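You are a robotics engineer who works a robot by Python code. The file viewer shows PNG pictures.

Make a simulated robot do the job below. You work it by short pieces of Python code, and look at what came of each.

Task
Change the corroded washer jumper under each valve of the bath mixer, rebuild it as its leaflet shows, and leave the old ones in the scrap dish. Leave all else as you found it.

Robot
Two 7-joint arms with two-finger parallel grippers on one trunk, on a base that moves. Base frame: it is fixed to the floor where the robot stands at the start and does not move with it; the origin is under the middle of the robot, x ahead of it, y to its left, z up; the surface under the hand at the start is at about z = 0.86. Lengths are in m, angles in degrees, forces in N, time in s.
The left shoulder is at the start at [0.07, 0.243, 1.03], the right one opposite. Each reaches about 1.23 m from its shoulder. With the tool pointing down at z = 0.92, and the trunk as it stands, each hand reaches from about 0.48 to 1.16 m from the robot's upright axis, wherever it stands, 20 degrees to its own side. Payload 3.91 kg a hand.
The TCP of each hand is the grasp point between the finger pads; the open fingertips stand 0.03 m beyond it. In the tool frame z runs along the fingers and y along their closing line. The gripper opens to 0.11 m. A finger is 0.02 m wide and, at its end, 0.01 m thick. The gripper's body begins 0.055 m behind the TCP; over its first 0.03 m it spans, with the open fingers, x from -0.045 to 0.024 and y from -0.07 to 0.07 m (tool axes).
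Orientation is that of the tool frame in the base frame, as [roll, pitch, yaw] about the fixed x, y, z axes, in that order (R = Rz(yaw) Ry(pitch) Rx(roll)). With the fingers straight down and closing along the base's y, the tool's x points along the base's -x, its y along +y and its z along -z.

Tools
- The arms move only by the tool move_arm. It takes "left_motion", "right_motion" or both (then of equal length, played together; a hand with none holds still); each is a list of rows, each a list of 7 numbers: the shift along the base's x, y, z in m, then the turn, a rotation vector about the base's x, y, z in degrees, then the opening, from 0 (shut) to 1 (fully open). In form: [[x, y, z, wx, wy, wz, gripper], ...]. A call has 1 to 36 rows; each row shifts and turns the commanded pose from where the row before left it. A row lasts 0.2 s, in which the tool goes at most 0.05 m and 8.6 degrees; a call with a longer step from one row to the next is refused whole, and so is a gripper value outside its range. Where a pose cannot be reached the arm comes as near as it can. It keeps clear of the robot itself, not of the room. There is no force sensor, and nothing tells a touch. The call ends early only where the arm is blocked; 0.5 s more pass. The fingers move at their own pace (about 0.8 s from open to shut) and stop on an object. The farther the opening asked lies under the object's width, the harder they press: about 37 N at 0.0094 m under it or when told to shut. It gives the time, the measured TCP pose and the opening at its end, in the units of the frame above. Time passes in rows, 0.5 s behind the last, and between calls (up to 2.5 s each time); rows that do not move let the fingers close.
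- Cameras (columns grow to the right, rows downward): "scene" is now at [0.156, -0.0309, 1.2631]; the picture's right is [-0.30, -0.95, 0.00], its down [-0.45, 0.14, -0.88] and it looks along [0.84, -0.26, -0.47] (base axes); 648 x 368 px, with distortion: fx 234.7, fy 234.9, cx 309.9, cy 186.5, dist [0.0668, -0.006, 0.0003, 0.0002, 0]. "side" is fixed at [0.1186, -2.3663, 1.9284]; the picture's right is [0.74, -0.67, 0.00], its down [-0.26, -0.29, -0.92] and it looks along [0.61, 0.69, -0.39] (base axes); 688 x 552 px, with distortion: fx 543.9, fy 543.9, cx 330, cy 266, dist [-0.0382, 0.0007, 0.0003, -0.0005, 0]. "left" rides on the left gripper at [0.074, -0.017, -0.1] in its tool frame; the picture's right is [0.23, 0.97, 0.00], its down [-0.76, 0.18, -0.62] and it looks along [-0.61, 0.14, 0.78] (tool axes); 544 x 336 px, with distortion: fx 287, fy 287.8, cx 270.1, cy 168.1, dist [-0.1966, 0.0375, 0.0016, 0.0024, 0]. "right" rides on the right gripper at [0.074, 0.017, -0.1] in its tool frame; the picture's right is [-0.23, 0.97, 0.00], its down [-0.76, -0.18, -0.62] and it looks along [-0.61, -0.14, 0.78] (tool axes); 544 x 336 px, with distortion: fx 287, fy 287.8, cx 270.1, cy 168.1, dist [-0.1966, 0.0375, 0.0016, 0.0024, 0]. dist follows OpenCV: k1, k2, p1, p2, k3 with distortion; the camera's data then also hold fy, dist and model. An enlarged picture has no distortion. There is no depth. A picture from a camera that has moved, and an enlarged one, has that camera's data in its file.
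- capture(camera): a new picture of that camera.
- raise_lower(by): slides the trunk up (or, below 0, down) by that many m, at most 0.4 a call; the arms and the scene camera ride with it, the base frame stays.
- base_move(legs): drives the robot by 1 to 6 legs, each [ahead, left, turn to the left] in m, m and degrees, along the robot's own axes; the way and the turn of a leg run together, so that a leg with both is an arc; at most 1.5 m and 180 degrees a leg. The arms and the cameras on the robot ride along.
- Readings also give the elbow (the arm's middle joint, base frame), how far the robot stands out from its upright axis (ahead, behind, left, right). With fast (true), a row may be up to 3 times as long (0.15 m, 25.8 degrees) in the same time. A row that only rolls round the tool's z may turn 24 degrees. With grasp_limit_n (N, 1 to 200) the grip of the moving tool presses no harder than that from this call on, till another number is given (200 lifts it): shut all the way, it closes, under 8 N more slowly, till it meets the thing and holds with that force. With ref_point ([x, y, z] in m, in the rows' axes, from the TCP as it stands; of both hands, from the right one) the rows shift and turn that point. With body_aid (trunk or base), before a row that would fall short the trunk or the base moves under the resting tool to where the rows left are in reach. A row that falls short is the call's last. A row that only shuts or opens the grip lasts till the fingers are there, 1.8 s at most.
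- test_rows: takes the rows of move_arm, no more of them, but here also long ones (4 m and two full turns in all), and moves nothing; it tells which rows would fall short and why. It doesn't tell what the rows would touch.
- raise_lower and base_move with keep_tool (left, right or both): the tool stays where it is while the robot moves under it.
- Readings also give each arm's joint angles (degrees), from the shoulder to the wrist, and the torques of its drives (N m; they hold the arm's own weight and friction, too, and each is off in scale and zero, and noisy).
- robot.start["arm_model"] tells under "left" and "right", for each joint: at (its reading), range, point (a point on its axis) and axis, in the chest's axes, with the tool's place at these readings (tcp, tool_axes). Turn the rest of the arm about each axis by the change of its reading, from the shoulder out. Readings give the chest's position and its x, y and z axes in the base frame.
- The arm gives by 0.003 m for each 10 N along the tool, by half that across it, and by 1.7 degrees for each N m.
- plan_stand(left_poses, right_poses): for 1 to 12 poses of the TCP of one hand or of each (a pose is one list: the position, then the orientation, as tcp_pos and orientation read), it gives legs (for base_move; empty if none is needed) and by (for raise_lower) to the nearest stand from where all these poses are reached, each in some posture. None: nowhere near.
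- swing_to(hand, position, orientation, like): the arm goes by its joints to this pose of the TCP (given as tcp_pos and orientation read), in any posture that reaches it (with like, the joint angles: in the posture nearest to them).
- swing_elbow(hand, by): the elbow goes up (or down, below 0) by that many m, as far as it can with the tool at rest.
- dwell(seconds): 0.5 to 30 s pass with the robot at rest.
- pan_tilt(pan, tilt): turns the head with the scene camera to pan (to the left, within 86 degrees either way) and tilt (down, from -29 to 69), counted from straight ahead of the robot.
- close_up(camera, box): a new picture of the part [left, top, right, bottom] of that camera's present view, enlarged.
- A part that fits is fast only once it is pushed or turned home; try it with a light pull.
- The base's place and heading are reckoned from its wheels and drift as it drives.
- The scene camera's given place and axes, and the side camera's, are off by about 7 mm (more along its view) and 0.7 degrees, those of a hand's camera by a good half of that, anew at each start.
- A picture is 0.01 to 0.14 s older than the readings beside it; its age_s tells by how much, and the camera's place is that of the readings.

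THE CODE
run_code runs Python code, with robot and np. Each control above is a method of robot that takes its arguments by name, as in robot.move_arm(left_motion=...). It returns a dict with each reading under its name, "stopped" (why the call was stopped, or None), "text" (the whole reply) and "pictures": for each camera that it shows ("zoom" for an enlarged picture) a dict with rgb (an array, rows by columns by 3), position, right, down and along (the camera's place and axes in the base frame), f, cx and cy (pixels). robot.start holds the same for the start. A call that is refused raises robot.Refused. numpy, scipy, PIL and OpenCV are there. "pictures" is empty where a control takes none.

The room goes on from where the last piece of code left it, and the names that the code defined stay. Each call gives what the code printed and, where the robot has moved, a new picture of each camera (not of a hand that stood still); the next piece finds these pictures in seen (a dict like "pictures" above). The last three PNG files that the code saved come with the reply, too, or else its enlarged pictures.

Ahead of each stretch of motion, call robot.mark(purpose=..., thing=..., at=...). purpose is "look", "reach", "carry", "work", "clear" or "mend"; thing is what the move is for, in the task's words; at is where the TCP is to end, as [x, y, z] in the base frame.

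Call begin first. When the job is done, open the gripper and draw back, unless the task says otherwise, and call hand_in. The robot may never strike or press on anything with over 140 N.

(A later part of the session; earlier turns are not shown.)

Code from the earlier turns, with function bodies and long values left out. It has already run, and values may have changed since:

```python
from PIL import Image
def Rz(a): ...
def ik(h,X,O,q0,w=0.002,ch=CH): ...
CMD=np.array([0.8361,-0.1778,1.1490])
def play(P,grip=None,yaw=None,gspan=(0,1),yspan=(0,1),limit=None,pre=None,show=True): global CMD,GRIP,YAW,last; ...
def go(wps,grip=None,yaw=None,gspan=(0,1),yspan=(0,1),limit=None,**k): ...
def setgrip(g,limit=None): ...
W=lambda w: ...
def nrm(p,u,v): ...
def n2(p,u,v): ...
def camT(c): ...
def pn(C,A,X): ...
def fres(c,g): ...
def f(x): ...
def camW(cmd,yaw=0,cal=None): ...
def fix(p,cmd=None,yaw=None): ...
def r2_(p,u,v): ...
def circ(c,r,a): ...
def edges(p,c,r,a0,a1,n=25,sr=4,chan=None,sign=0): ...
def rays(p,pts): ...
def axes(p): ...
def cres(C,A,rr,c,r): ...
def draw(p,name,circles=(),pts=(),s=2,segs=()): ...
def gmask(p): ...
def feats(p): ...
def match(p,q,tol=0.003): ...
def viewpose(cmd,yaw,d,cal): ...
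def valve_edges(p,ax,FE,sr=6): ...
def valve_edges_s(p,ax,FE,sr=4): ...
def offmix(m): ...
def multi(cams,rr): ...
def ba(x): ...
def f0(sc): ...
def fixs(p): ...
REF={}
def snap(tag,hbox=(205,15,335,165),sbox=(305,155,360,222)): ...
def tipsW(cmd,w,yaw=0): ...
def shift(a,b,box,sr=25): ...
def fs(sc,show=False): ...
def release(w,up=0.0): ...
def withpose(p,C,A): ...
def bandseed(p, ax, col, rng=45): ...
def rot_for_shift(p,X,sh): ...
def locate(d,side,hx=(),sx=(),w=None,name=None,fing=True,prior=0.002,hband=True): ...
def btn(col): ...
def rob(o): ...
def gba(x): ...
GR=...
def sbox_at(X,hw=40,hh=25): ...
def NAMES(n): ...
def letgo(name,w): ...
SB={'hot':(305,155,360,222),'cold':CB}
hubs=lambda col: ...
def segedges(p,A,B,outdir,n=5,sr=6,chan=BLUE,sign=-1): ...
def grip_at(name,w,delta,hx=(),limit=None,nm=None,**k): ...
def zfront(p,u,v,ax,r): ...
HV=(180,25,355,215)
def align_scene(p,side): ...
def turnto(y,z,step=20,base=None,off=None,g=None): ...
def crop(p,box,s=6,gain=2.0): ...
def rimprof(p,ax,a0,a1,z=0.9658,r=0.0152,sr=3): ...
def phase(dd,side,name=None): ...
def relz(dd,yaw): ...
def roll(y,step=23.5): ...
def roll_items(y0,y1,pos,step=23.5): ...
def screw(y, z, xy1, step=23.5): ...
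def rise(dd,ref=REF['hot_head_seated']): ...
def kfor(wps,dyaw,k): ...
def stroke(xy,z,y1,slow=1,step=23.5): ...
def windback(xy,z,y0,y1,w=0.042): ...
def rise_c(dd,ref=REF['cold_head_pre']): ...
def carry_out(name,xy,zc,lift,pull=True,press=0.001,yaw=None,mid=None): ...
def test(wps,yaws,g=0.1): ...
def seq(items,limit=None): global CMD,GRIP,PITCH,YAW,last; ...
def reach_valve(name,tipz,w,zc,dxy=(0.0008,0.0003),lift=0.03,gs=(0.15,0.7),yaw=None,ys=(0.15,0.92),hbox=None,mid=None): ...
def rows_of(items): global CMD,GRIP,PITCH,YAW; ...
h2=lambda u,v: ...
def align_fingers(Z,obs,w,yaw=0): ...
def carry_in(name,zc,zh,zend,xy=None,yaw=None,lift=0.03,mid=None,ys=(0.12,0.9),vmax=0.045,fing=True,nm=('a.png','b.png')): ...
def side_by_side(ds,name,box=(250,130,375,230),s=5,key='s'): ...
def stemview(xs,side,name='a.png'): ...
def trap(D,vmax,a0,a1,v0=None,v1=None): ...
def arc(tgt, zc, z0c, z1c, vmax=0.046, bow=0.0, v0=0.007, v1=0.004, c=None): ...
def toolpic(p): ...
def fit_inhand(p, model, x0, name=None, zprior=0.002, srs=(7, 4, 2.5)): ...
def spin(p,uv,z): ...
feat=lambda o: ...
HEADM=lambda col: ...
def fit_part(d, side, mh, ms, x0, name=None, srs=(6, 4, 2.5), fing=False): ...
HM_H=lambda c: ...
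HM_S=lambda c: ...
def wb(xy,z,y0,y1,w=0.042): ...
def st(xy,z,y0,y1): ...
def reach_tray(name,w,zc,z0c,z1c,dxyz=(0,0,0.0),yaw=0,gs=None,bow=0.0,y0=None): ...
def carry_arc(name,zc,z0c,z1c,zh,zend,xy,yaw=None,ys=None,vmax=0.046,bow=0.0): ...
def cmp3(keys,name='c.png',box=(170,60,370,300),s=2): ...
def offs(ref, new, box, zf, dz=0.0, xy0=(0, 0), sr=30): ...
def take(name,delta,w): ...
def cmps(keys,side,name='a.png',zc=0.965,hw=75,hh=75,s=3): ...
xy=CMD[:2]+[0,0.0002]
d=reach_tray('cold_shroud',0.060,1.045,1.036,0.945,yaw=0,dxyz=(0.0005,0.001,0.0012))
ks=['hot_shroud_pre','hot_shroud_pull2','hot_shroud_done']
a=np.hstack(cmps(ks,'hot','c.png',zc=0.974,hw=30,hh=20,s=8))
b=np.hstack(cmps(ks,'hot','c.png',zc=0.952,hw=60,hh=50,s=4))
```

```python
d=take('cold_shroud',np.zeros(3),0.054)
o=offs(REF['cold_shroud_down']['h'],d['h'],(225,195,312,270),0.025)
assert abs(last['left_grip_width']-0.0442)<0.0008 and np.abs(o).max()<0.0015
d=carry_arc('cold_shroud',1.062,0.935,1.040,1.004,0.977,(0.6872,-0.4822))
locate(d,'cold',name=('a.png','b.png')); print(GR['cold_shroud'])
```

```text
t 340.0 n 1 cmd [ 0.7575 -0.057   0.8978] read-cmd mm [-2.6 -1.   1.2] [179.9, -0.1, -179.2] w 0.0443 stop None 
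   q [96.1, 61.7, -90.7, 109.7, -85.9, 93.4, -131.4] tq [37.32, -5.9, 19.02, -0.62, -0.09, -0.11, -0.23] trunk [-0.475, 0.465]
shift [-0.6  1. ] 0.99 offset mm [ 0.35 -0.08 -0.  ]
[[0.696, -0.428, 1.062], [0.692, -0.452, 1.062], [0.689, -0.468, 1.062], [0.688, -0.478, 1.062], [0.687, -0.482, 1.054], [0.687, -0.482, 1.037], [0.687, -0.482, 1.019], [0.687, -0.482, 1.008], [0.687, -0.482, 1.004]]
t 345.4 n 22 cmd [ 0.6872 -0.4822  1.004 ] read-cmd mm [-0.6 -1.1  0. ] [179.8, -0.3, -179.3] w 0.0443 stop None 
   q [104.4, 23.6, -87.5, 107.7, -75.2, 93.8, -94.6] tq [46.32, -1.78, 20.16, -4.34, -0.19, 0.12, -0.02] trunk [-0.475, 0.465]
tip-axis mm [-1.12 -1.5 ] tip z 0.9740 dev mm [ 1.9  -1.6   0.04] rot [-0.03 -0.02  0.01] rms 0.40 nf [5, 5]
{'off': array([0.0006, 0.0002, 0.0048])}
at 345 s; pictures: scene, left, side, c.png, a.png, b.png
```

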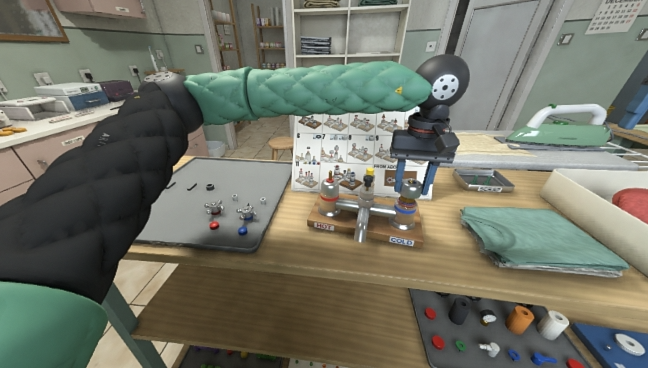

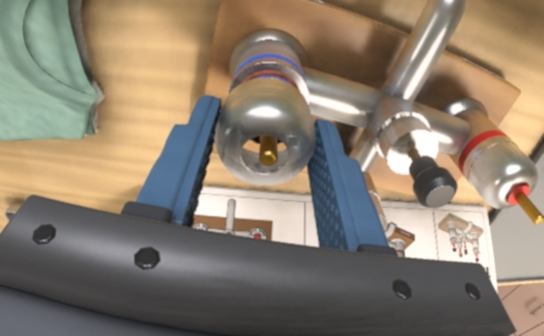

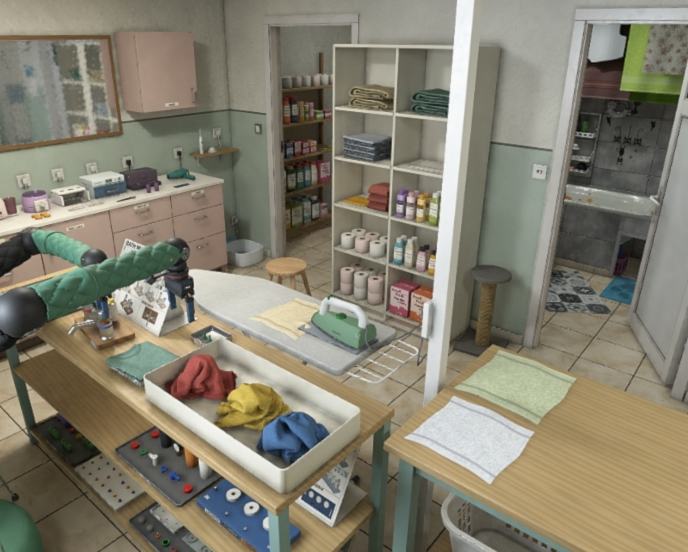

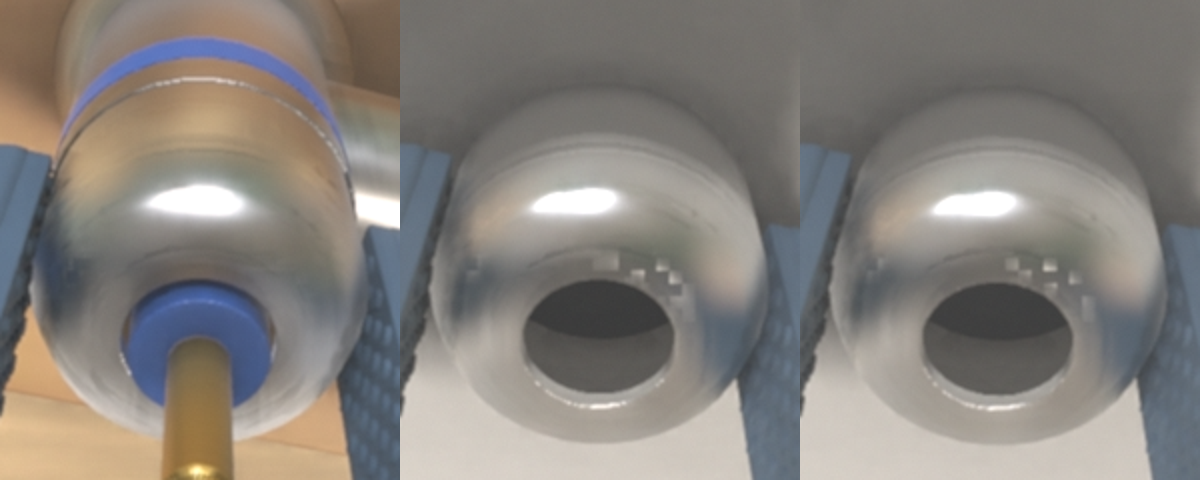

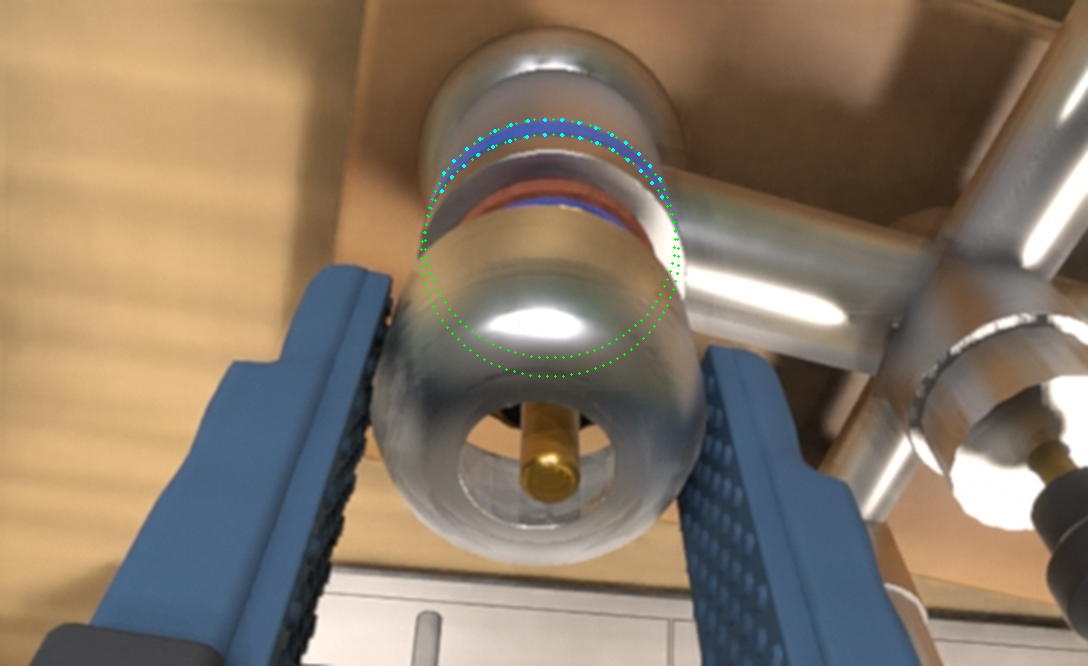

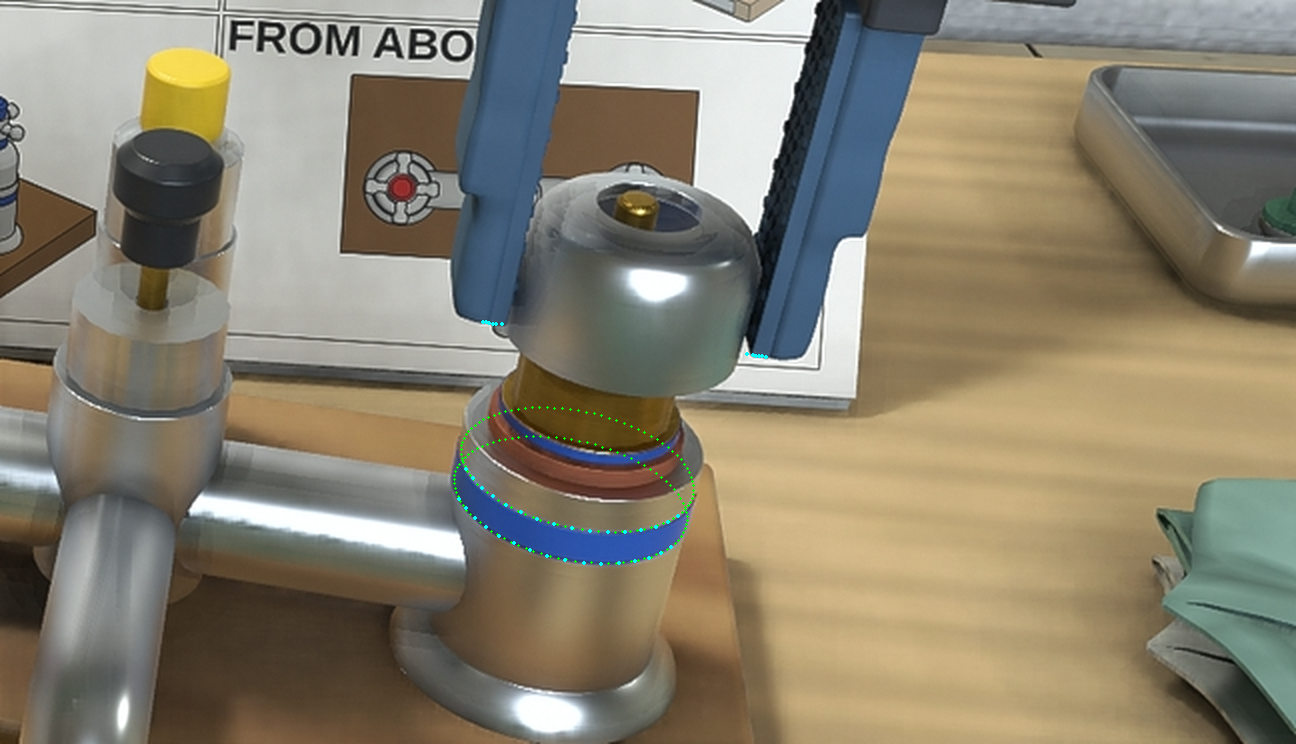

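```python
xy=np.array([0.6877,-0.4816])
seq([{'P':[np.r_[xy,z] for z in (1.000,0.993,0.9885)]}])
d=snap('cold_shroud_h2',hbox=HV,sbox=SB['cold']); locate(d,'cold',name=('a.png','b.png'))
```

```text
t 346.3 n 3 cmd [ 0.6877 -0.4816  0.9885] read-cmd mm [-0.2 -1.3  1.7] [179.8, -0.3, -179.3] w 0.0443 stop None 
   q [103.4, 23.7, -88.1, 108.2, -76.3, 93.1, -94.5] tq [45.58, -1.53, 19.05, -3.0, -0.25, 0.06, 0.4] trunk [-0.475, 0.465]
tip-axis mm [-0.28 -0.58] tip z 0.9593 dev mm [ 2.23 -1.28  0.85] rot [-0.03 -0.02  0.02] rms 0.40 nf [5, 5]
at 346 s; pictures: scene, left, side, a.png, b.png
```

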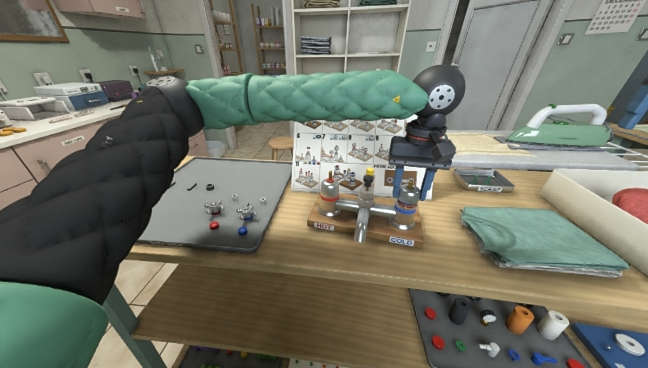

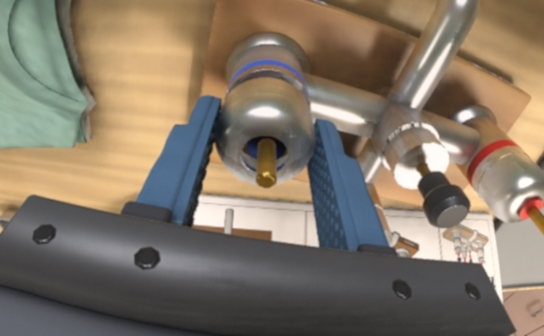

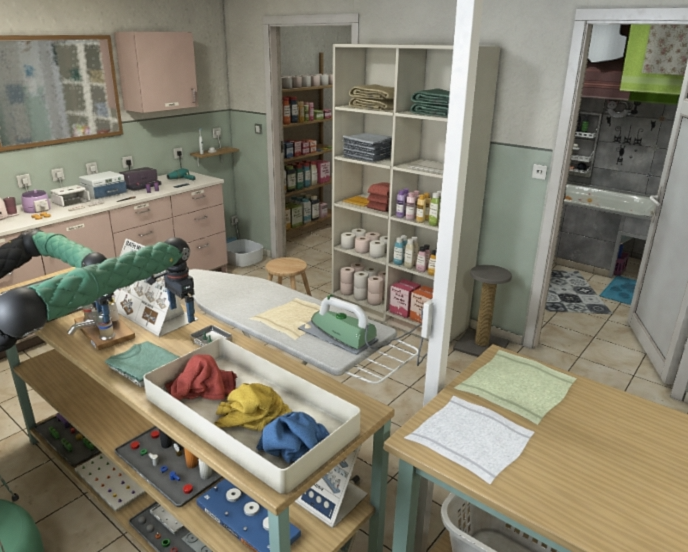

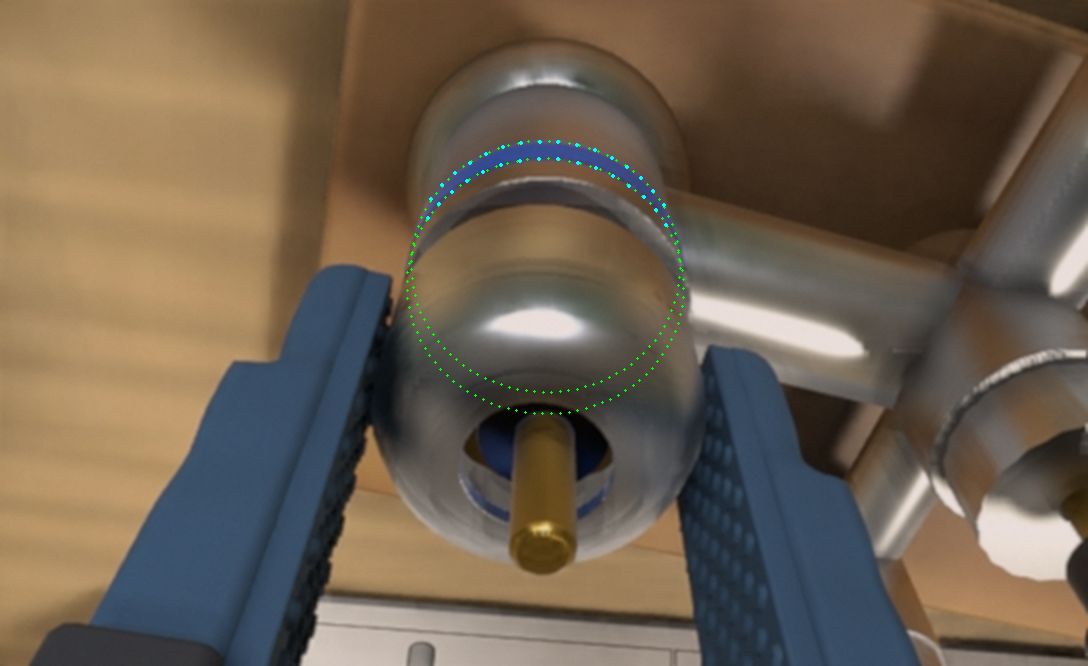

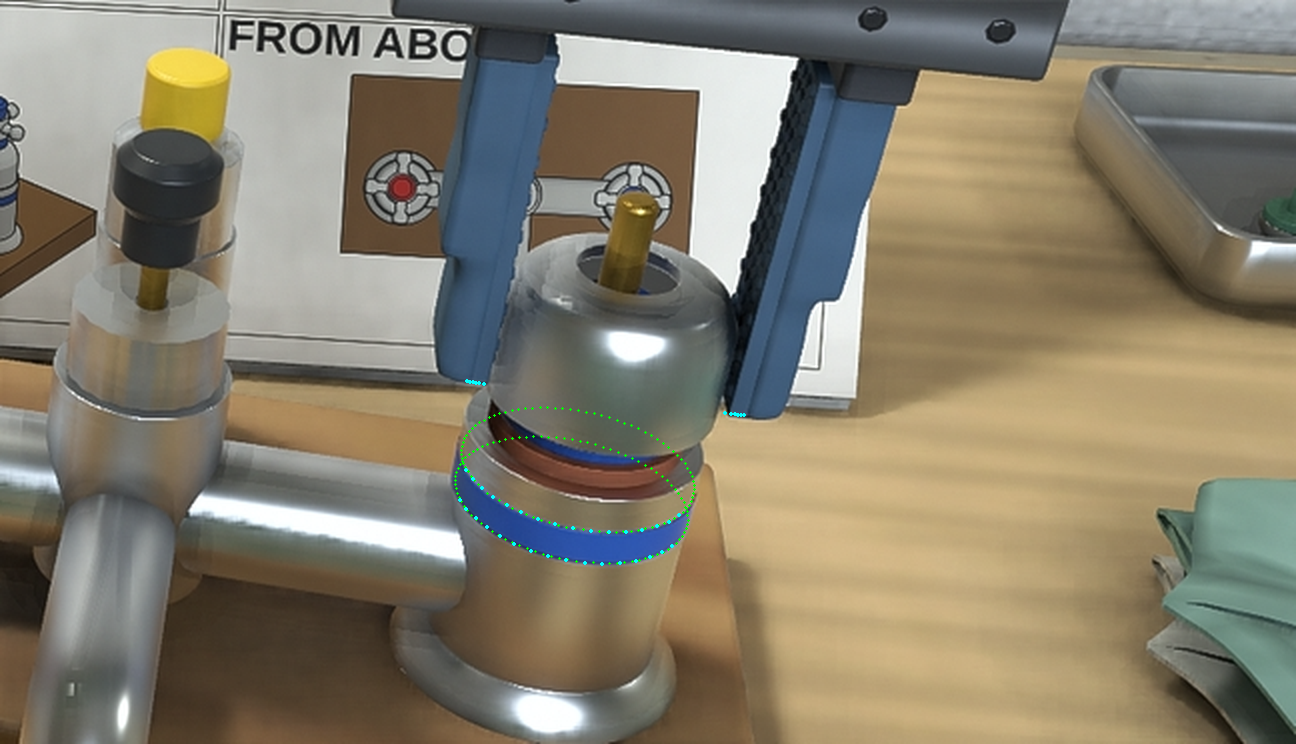

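```python
xy=np.array([0.6881,-0.4809])
robot.mark(purpose='work',thing=NAMES('cold_shroud'),at=[*xy,0.9708])
seq([{'P':[np.r_[xy,z] for z in (0.9865,0.983,0.9795,0.976,0.973,0.9708)]}])
d=snap('cold_shroud_press',hbox=HV,sbox=SB['cold']); locate(d,'cold',prior=0.005)
def two(ks,side,z1=0.974,z2=0.952):
    a=np.hstack(cmps(ks,side,zc=z1,hw=30,hh=20,s=8)); b=np.hstack(cmps(ks,side,zc=z2,hw=60,hh=50,s=4)); Image.fromarray(np.vstack([a,b])).save('a.png')
two(['cold_shroud_pre','cold_shroud_seated','cold_shroud_press'],'cold')
```

```text
t 347.7 n 6 cmd [ 0.6881 -0.4809  0.9708] read-cmd mm [-1.  -0.9  8.2] [-179.9, -0.1, -179.2] w 0.0443 stop None 
   q [102.6, 24.0, -88.4, 108.6, -77.2, 92.5, -94.4] tq [36.41, -1.53, 9.61, -1.58, -0.17, 0.31, 0.15] trunk [-0.475, 0.465]
tip-axis mm [0.47 0.99] tip z 0.9479 dev mm [ 2.59 -0.41  7.1 ] rot [ 0.02  0.01 -0.02] rms 0.42 nf [5, 0]
at 348 s; pictures: scene, left, side, a.png
```

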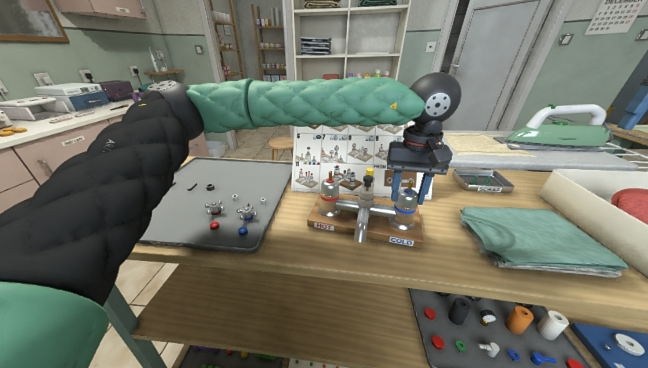

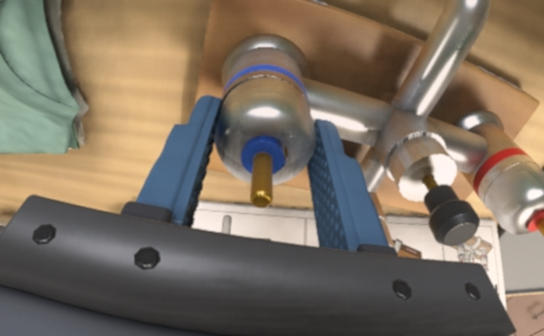

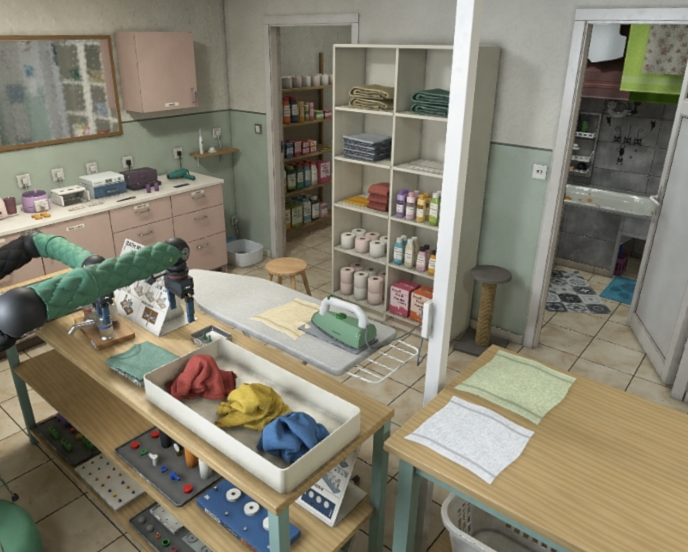

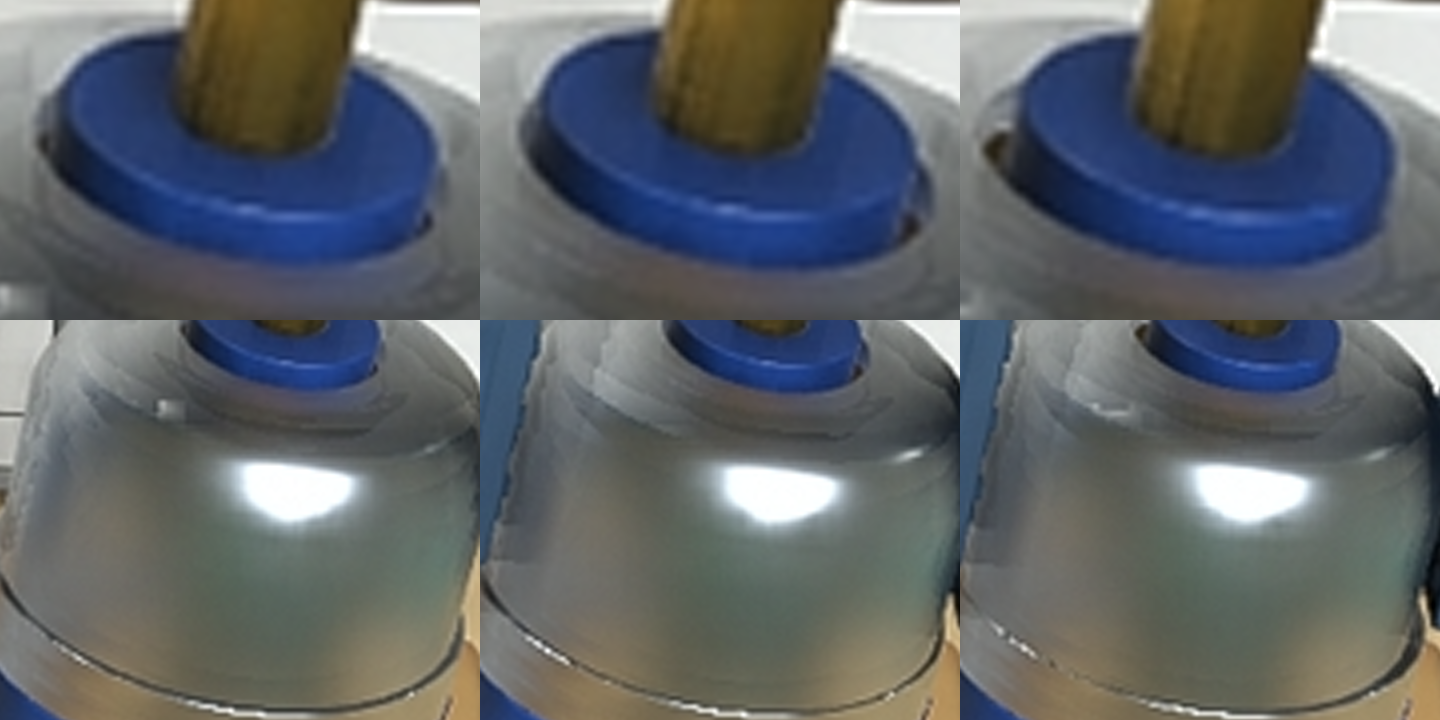

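```python
xy=np.array([0.6879,-0.4817])
seq([{'P':[np.r_[xy,z] for z in (0.9748,0.9775,0.9790)]}])
d=snap('cold_shroud_pull',hbox=HV,sbox=SB['cold']); locate(d,'cold')
two(['cold_shroud_pre','cold_shroud_press','cold_shroud_pull'],'cold')
```

```text
t 348.5 n 3 cmd [ 0.6879 -0.4817  0.979 ] read-cmd mm [-0.5 -0.4  0.1] [179.9, -0.2, -179.2] w 0.0443 stop None 
   q [103.4, 23.9, -89.0, 108.5, -76.5, 92.2, -94.6] tq [46.07, -1.54, 18.69, -1.55, -0.05, 0.1, 0.33] trunk [-0.475, 0.465]
tip-axis mm [0.22 0.74] tip z 0.9491 dev mm [2.54 0.14 0.07] rot [-0.02 -0.03  0.02] rms 0.47 nf [5, 5]
at 349 s; pictures: scene, side, a.png
```

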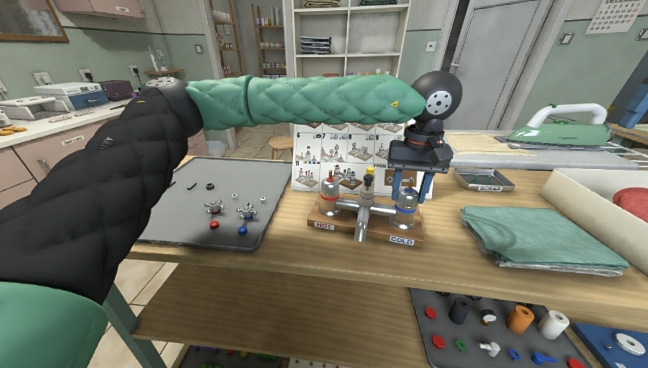

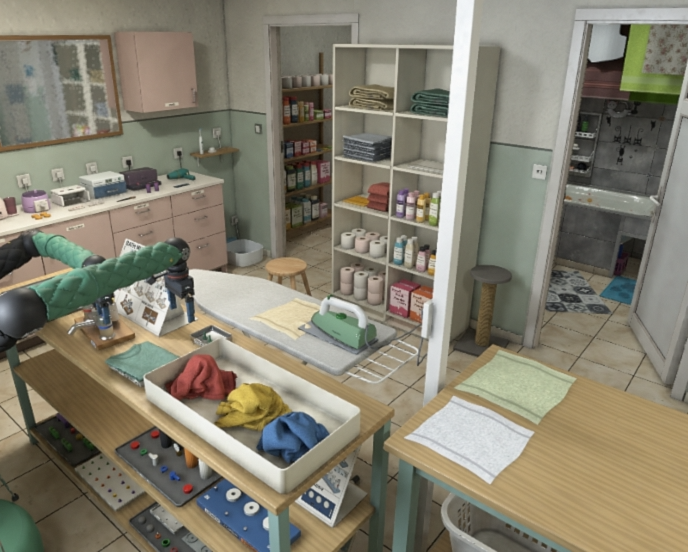

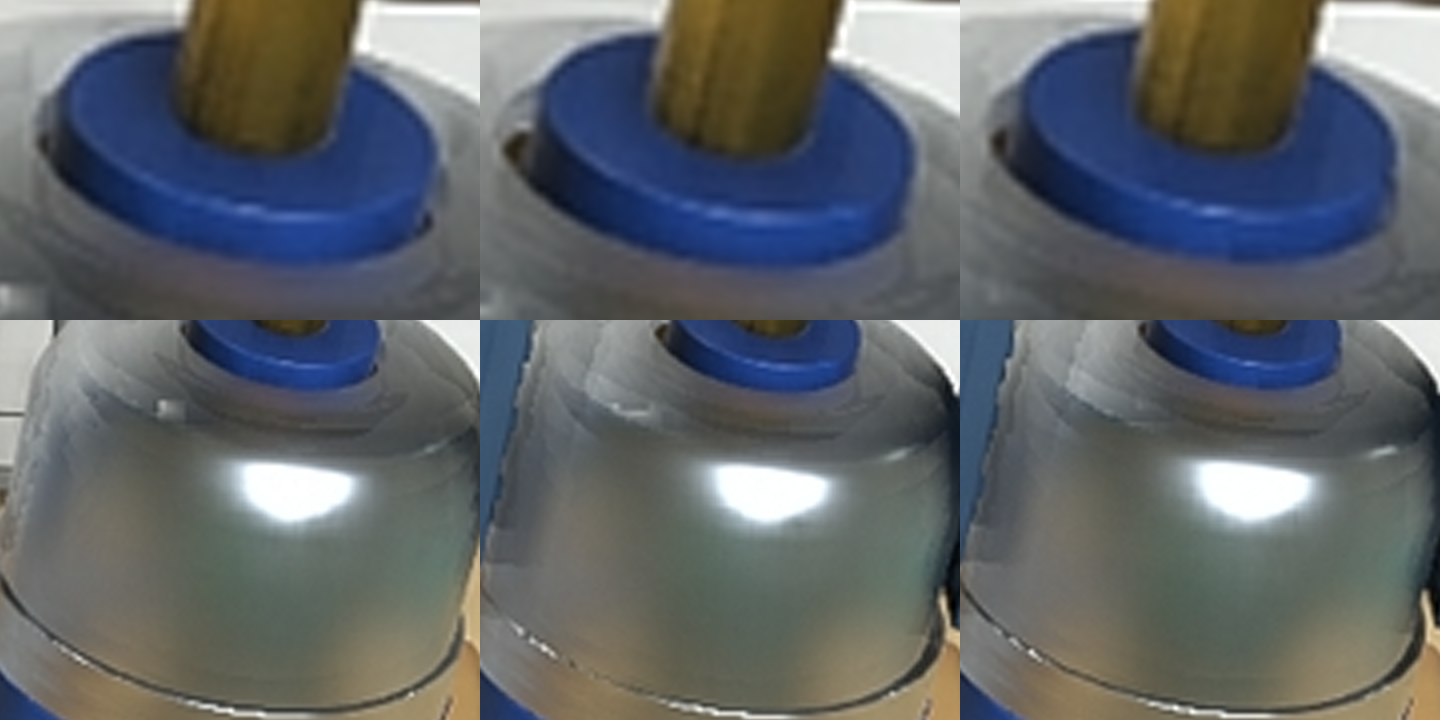

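```python
seq([{'P':[np.r_[xy,0.9803]]}])
d=snap('cold_shroud_pull2',hbox=HV,sbox=SB['cold']); locate(d,'cold')
two(['cold_shroud_pre','cold_shroud_pull','cold_shroud_pull2'],'cold')
```

```text
t 349.0 n 1 cmd [ 0.6879 -0.4817  0.9803] read-cmd mm [-0.7 -0.4  0.8] [179.9, -0.2, -179.2] w 0.0443 stop None 
   q [103.5, 23.9, -88.9, 108.4, -76.4, 92.3, -94.6] tq [45.86, -2.44, 19.44, -2.72, -0.18, 0.08, 0.06] trunk [-0.475, 0.465]
tip-axis mm [-0.07  0.38] tip z 0.9513 dev mm [ 2.25 -0.21  0.97] rot [-0.01 -0.04  0.02] rms 0.53 nf [5, 5]
at 349 s; pictures: scene, side, a.png
```

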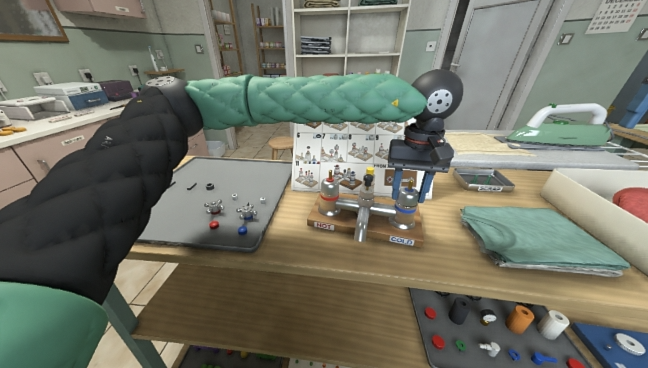

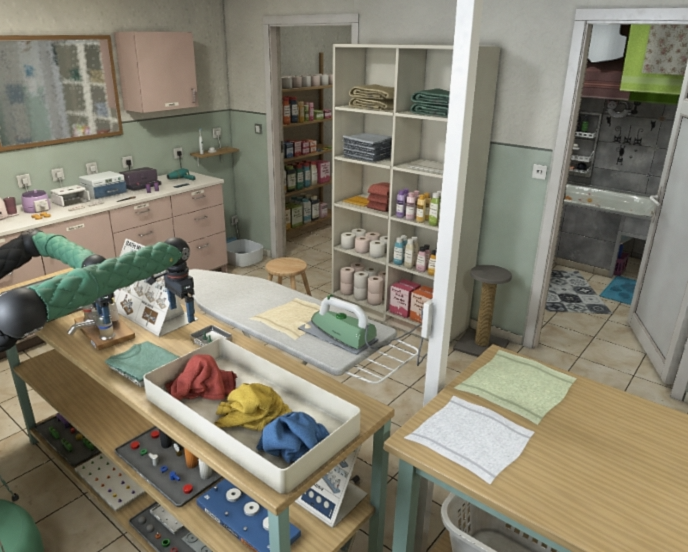

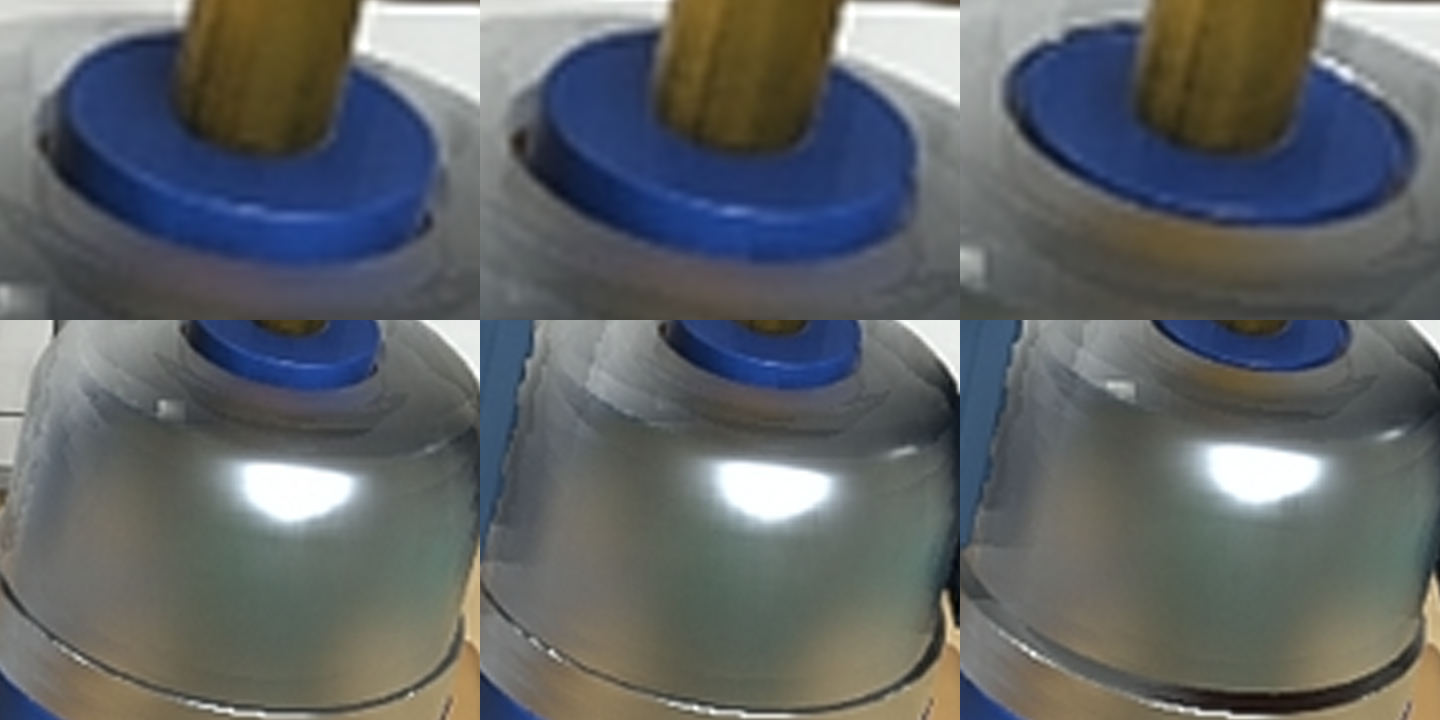

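```python
xy=np.array([0.6881,-0.4818])
robot.mark(purpose='work',thing=NAMES('cold_shroud'),at=[*xy,0.9708])
seq([{'P':[np.r_[xy,z] for z in (0.985,0.989,0.985,0.981,0.9795)]}])
d=snap('cold_shroud_h3',hbox=HV,sbox=SB['cold']); locate(d,'cold')
two(['cold_shroud_pre','cold_shroud_pull2','cold_shroud_h3'],'cold')
```

```text
t 350.4 n 5 cmd [ 0.6881 -0.4818  0.9795] read-cmd mm [-0.5  0.2  0.8] [179.9, -0.2, -179.2] w 0.0443 stop None 
   q [103.4, 23.8, -88.8, 108.4, -76.6, 92.4, -94.5] tq [47.7, -1.83, 20.37, -2.72, -0.14, -0.02, 0.29] trunk [-0.475, 0.465]
tip-axis mm [-0.11 -0.12] tip z 0.9504 dev mm [ 2.01 -0.62  0.93] rot [-0.02 -0.03  0.02] rms 0.50 nf [5, 5]
at 350 s; pictures: scene, side, a.png
```

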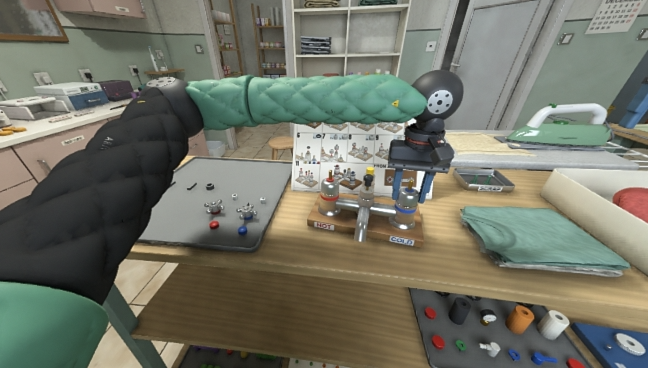

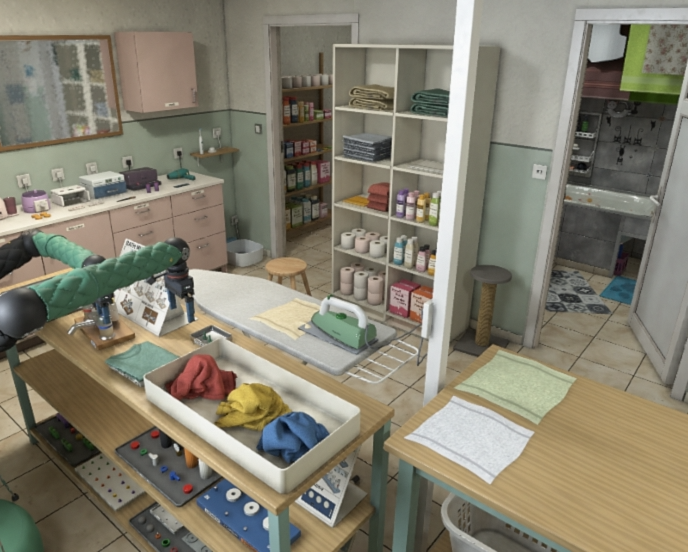

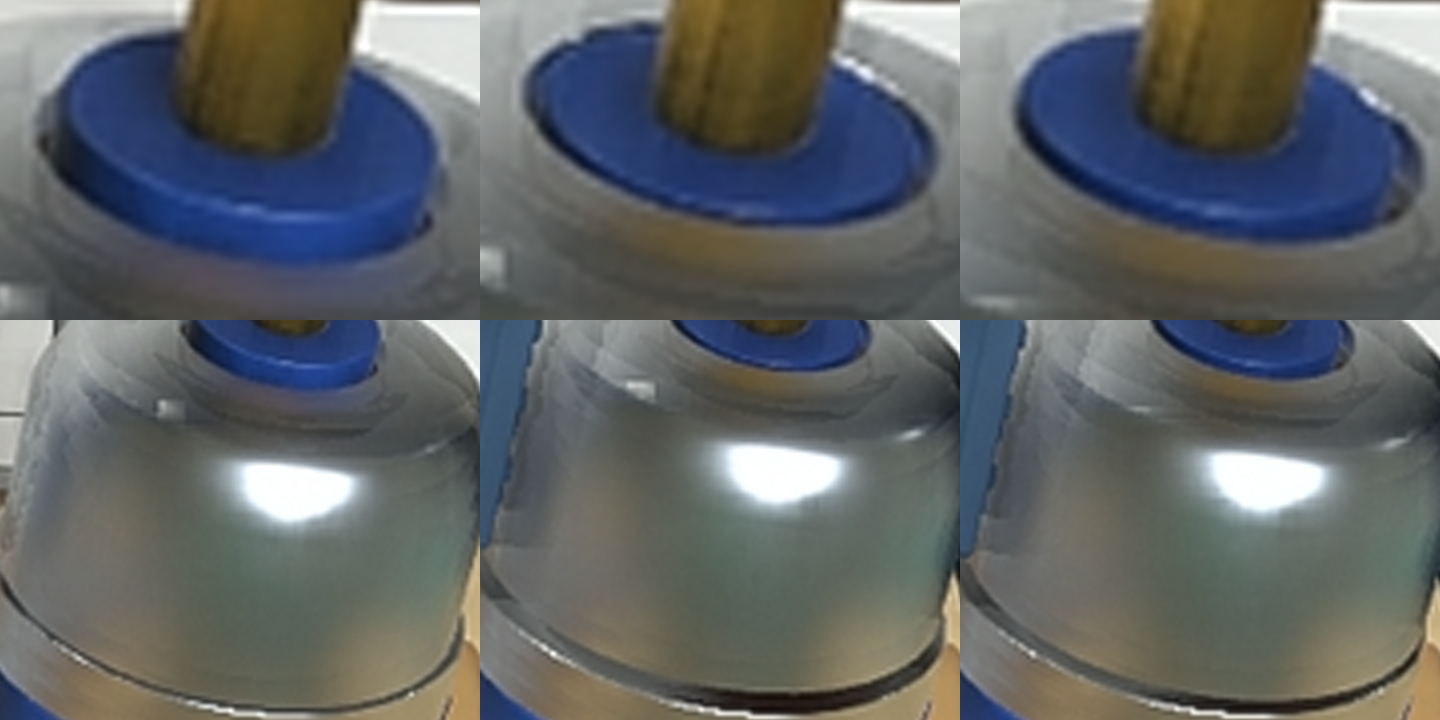

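```python
xy=np.array([0.6882,-0.4817])
seq([{'P':[np.r_[xy,z] for z in (0.977,0.9735,0.9702)]}])
d=snap('cold_shroud_press2',hbox=HV,sbox=SB['cold']); locate(d,'cold',prior=0.005)
seq([{'P':[np.r_[xy,z] for z in (0.9745,0.9772,0.9783)]}])
d=snap('cold_shroud_pull3',hbox=HV,sbox=SB['cold']); locate(d,'cold')
two(['cold_shroud_pre','cold_shroud_press2','cold_shroud_pull3'],'cold')
```

```text
t 351.2 n 3 cmd [ 0.6882 -0.4817  0.9702] read-cmd mm [-0.1  1.4  9.7] [179.9, -0.2, -179.4] w 0.0443 stop None 
   q [103.1, 23.9, -88.8, 108.4, -76.8, 92.2, -94.6] tq [35.93, -0.65, 10.35, -3.11, -0.58, 0.59, -0.12] trunk [-0.475, 0.465]
tip-axis mm [0.39 0.59] tip z 0.9480 dev mm [ 2.41 -0.01  7.82] rot [ 0.04 -0.01 -0.02] rms 0.39 nf [5, 0]
t 352.1 n 3 cmd [ 0.6882 -0.4817  0.9783] read-cmd mm [-0.5  1.4  1.7] [179.8, -0.2, -179.1] w 0.0443 stop None 
   q [103.2, 23.9, -88.7, 108.6, -76.7, 92.4, -94.4] tq [46.9, -2.92, 19.19, -2.35, 0.1, 0.27, -0.15] trunk [-0.475, 0.465]
tip-axis mm [-0.32  0.61] tip z 0.9490 dev mm [1.7  0.01 0.71] rot [-0.02 -0.03  0.02] rms 0.46 nf [5, 5]
at 352 s; pictures: scene, side, a.png
```

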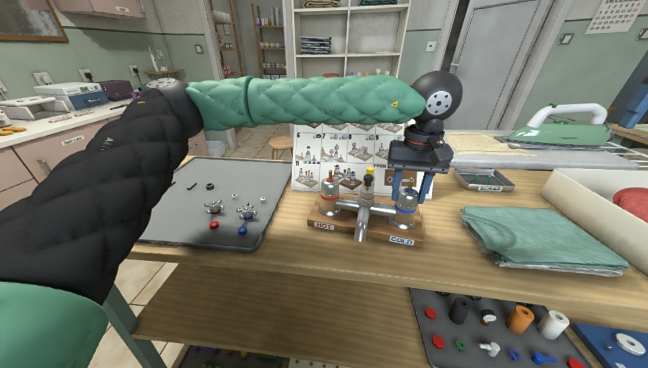

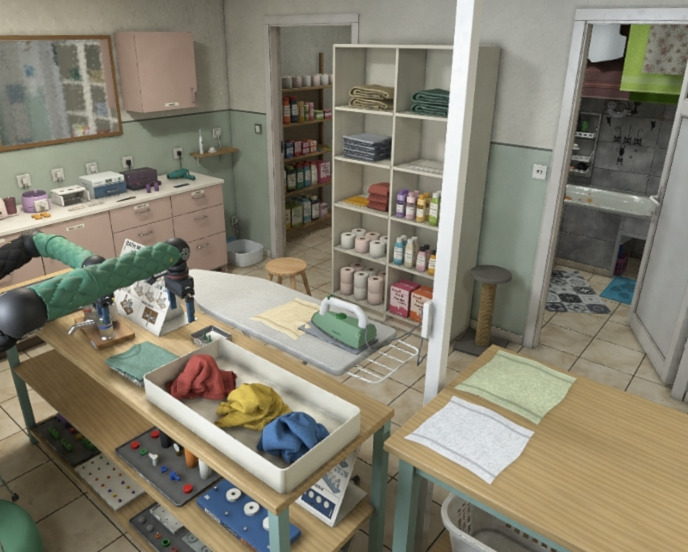

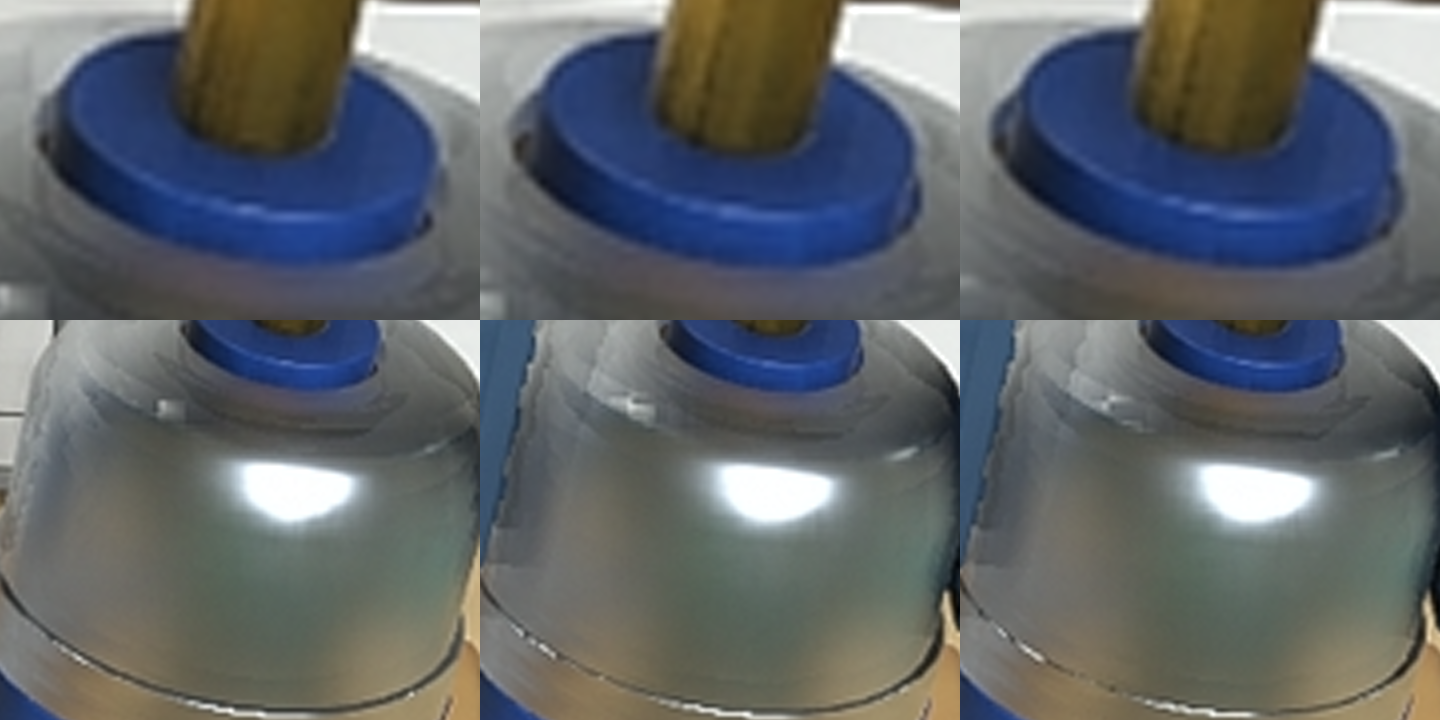

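```python
ims=[]
for k in ('cold_shroud_seated','cold_shroud_press2','cold_shroud_pull3'):
    ims.append(crop(REF[k]['h'],(220,180,320,280),5,1.0))
Image.fromarray(np.hstack(ims)).save('a.png')
a,b=REF['cold_shroud_press2']['h'],REF['cold_shroud_pull3']['h']
print('band',shift(a,b,(225,70,320,100),8),'spindle',shift(a,b,(245,270,285,315),8),'shroud',shift(a,b,(225,145,315,195),8), 'gland',shift(a,b,(245,205,295,240),8))
a,b=REF['cold_shroud_press2']['s'],REF['cold_shroud_pull3']['s']
print('band',shift(a,b,(225,255,345,300),8),'spindle',shift(a,b,(300,92,335,135),8),'shroud',shift(a,b,(270,175,345,230),8))
```

```text
band (array([-0.6037,  0.871 ]), np.float32(0.97309875)) spindle (array([-0.1614,  0.8877]), np.float32(0.9878732)) shroud (array([0.0011, 0.0547]), np.float32(0.9980141)) gland (array([-0.1648,  0.973 ]), np.float32(0.96411145))
band (array([ 0.13  , -1.0592]), np.float32(0.9926068)) spindle (array([ 0.2154, -1.6434]), np.float32(0.8928969)) shroud (array([ 0.5178, -1.0165]), np.float32(0.99654293))
at 352 s; pictures: a.png
```

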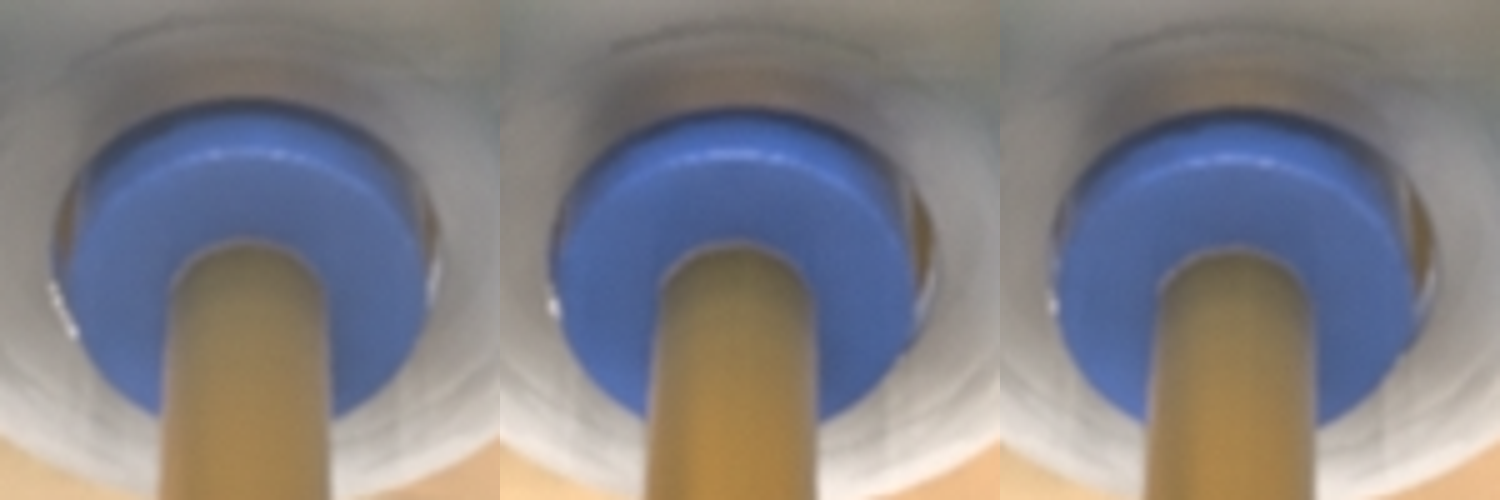

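```python
robot.mark(purpose='clear',thing=NAMES('cold_shroud'),at=list(CMD))
seq([{'g':W(0.060)}])
d=snap('cold_shroud_done',hbox=HV,sbox=SB['cold']); locate(d,'cold')
d=reach_tray('hot_sleeve',0.030,1.056,1.036,0.945,yaw=0,dxyz=(0.0005,0.001,0.001))
cmp3(['hot_sleeve_seated','hot_sleeve_down','hot_sleeve_left','hot_sleeve_re'],box=(210,110,330,240),s=3)
print([(k,REF[k]['h']['f'],REF[k].get('tip')) for k in REF if 'sleeve' in k], GR['hot_sleeve'],GR['cold_sleeve'])
```

```text
t 352.7 n 1 cmd [ 0.6882 -0.4817  0.9783] read-cmd mm [-1.7  0.7  1.4] [179.5, 0.1, -179.2] w 0.0602 stop None 
   q [103.4, 23.8, -88.8, 108.7, -77.0, 92.5, -94.3] tq [44.19, -3.68, 20.56, -4.98, -0.22, 0.03, 0.04] trunk [-0.475, 0.465]
tip-axis mm [-0.68  0.56] tip z 0.9496 dev mm [ 1.34 -0.04  1.34] rot [ 0.03 -0.1   0.  ] rms 0.49 nf [5, 5]
t 358.7 n 24 cmd [ 0.7005 -0.014   0.8978] read-cmd mm [-0.2 -1.  -0.7] [179.7, -0.1, -179.5] w 0.03 stop None 
   q [96.2, 69.3, -90.2, 116.1, -86.1, 93.9, -132.9] tq [33.43, -5.44, 20.4, -1.3, -0.25, 0.08, 0.08] trunk [-0.475, 0.465]
[('hot_sleeve_pre', 589.4, array([ 0.6915, -0.3025,  0.981 ])), ('hot_sleeve_seated', 524.2, array([ 0.6916, -0.3014,  0.9795])), ('hot_sleeve_off', 524.2, array([ 0.6905, -0.3004,  1.008 ])), ('hot_sleeve_down', 702.0, None), ('hot_sleeve_left', 702.0, None), ('cold_sleeve_pre', 589.4, array([ 0.6913, -0.4822,  0.979 ])), ('cold_sleeve_seated', 524.2, array([ 0.691 , -0.4821,  0.9796])), ('cold_sleeve_down', 702.0, None), ('cold_sleeve_left', 702.0, None), ('hot_sleeve_re', 470.9, None)] {'off': array([0.0004, 0.0007, 0.0043])} {'off': array([0.0008, 0.0002, 0.0044])}
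at 359 s; pictures: scene, left, side, a.png, b.png, c.png
```

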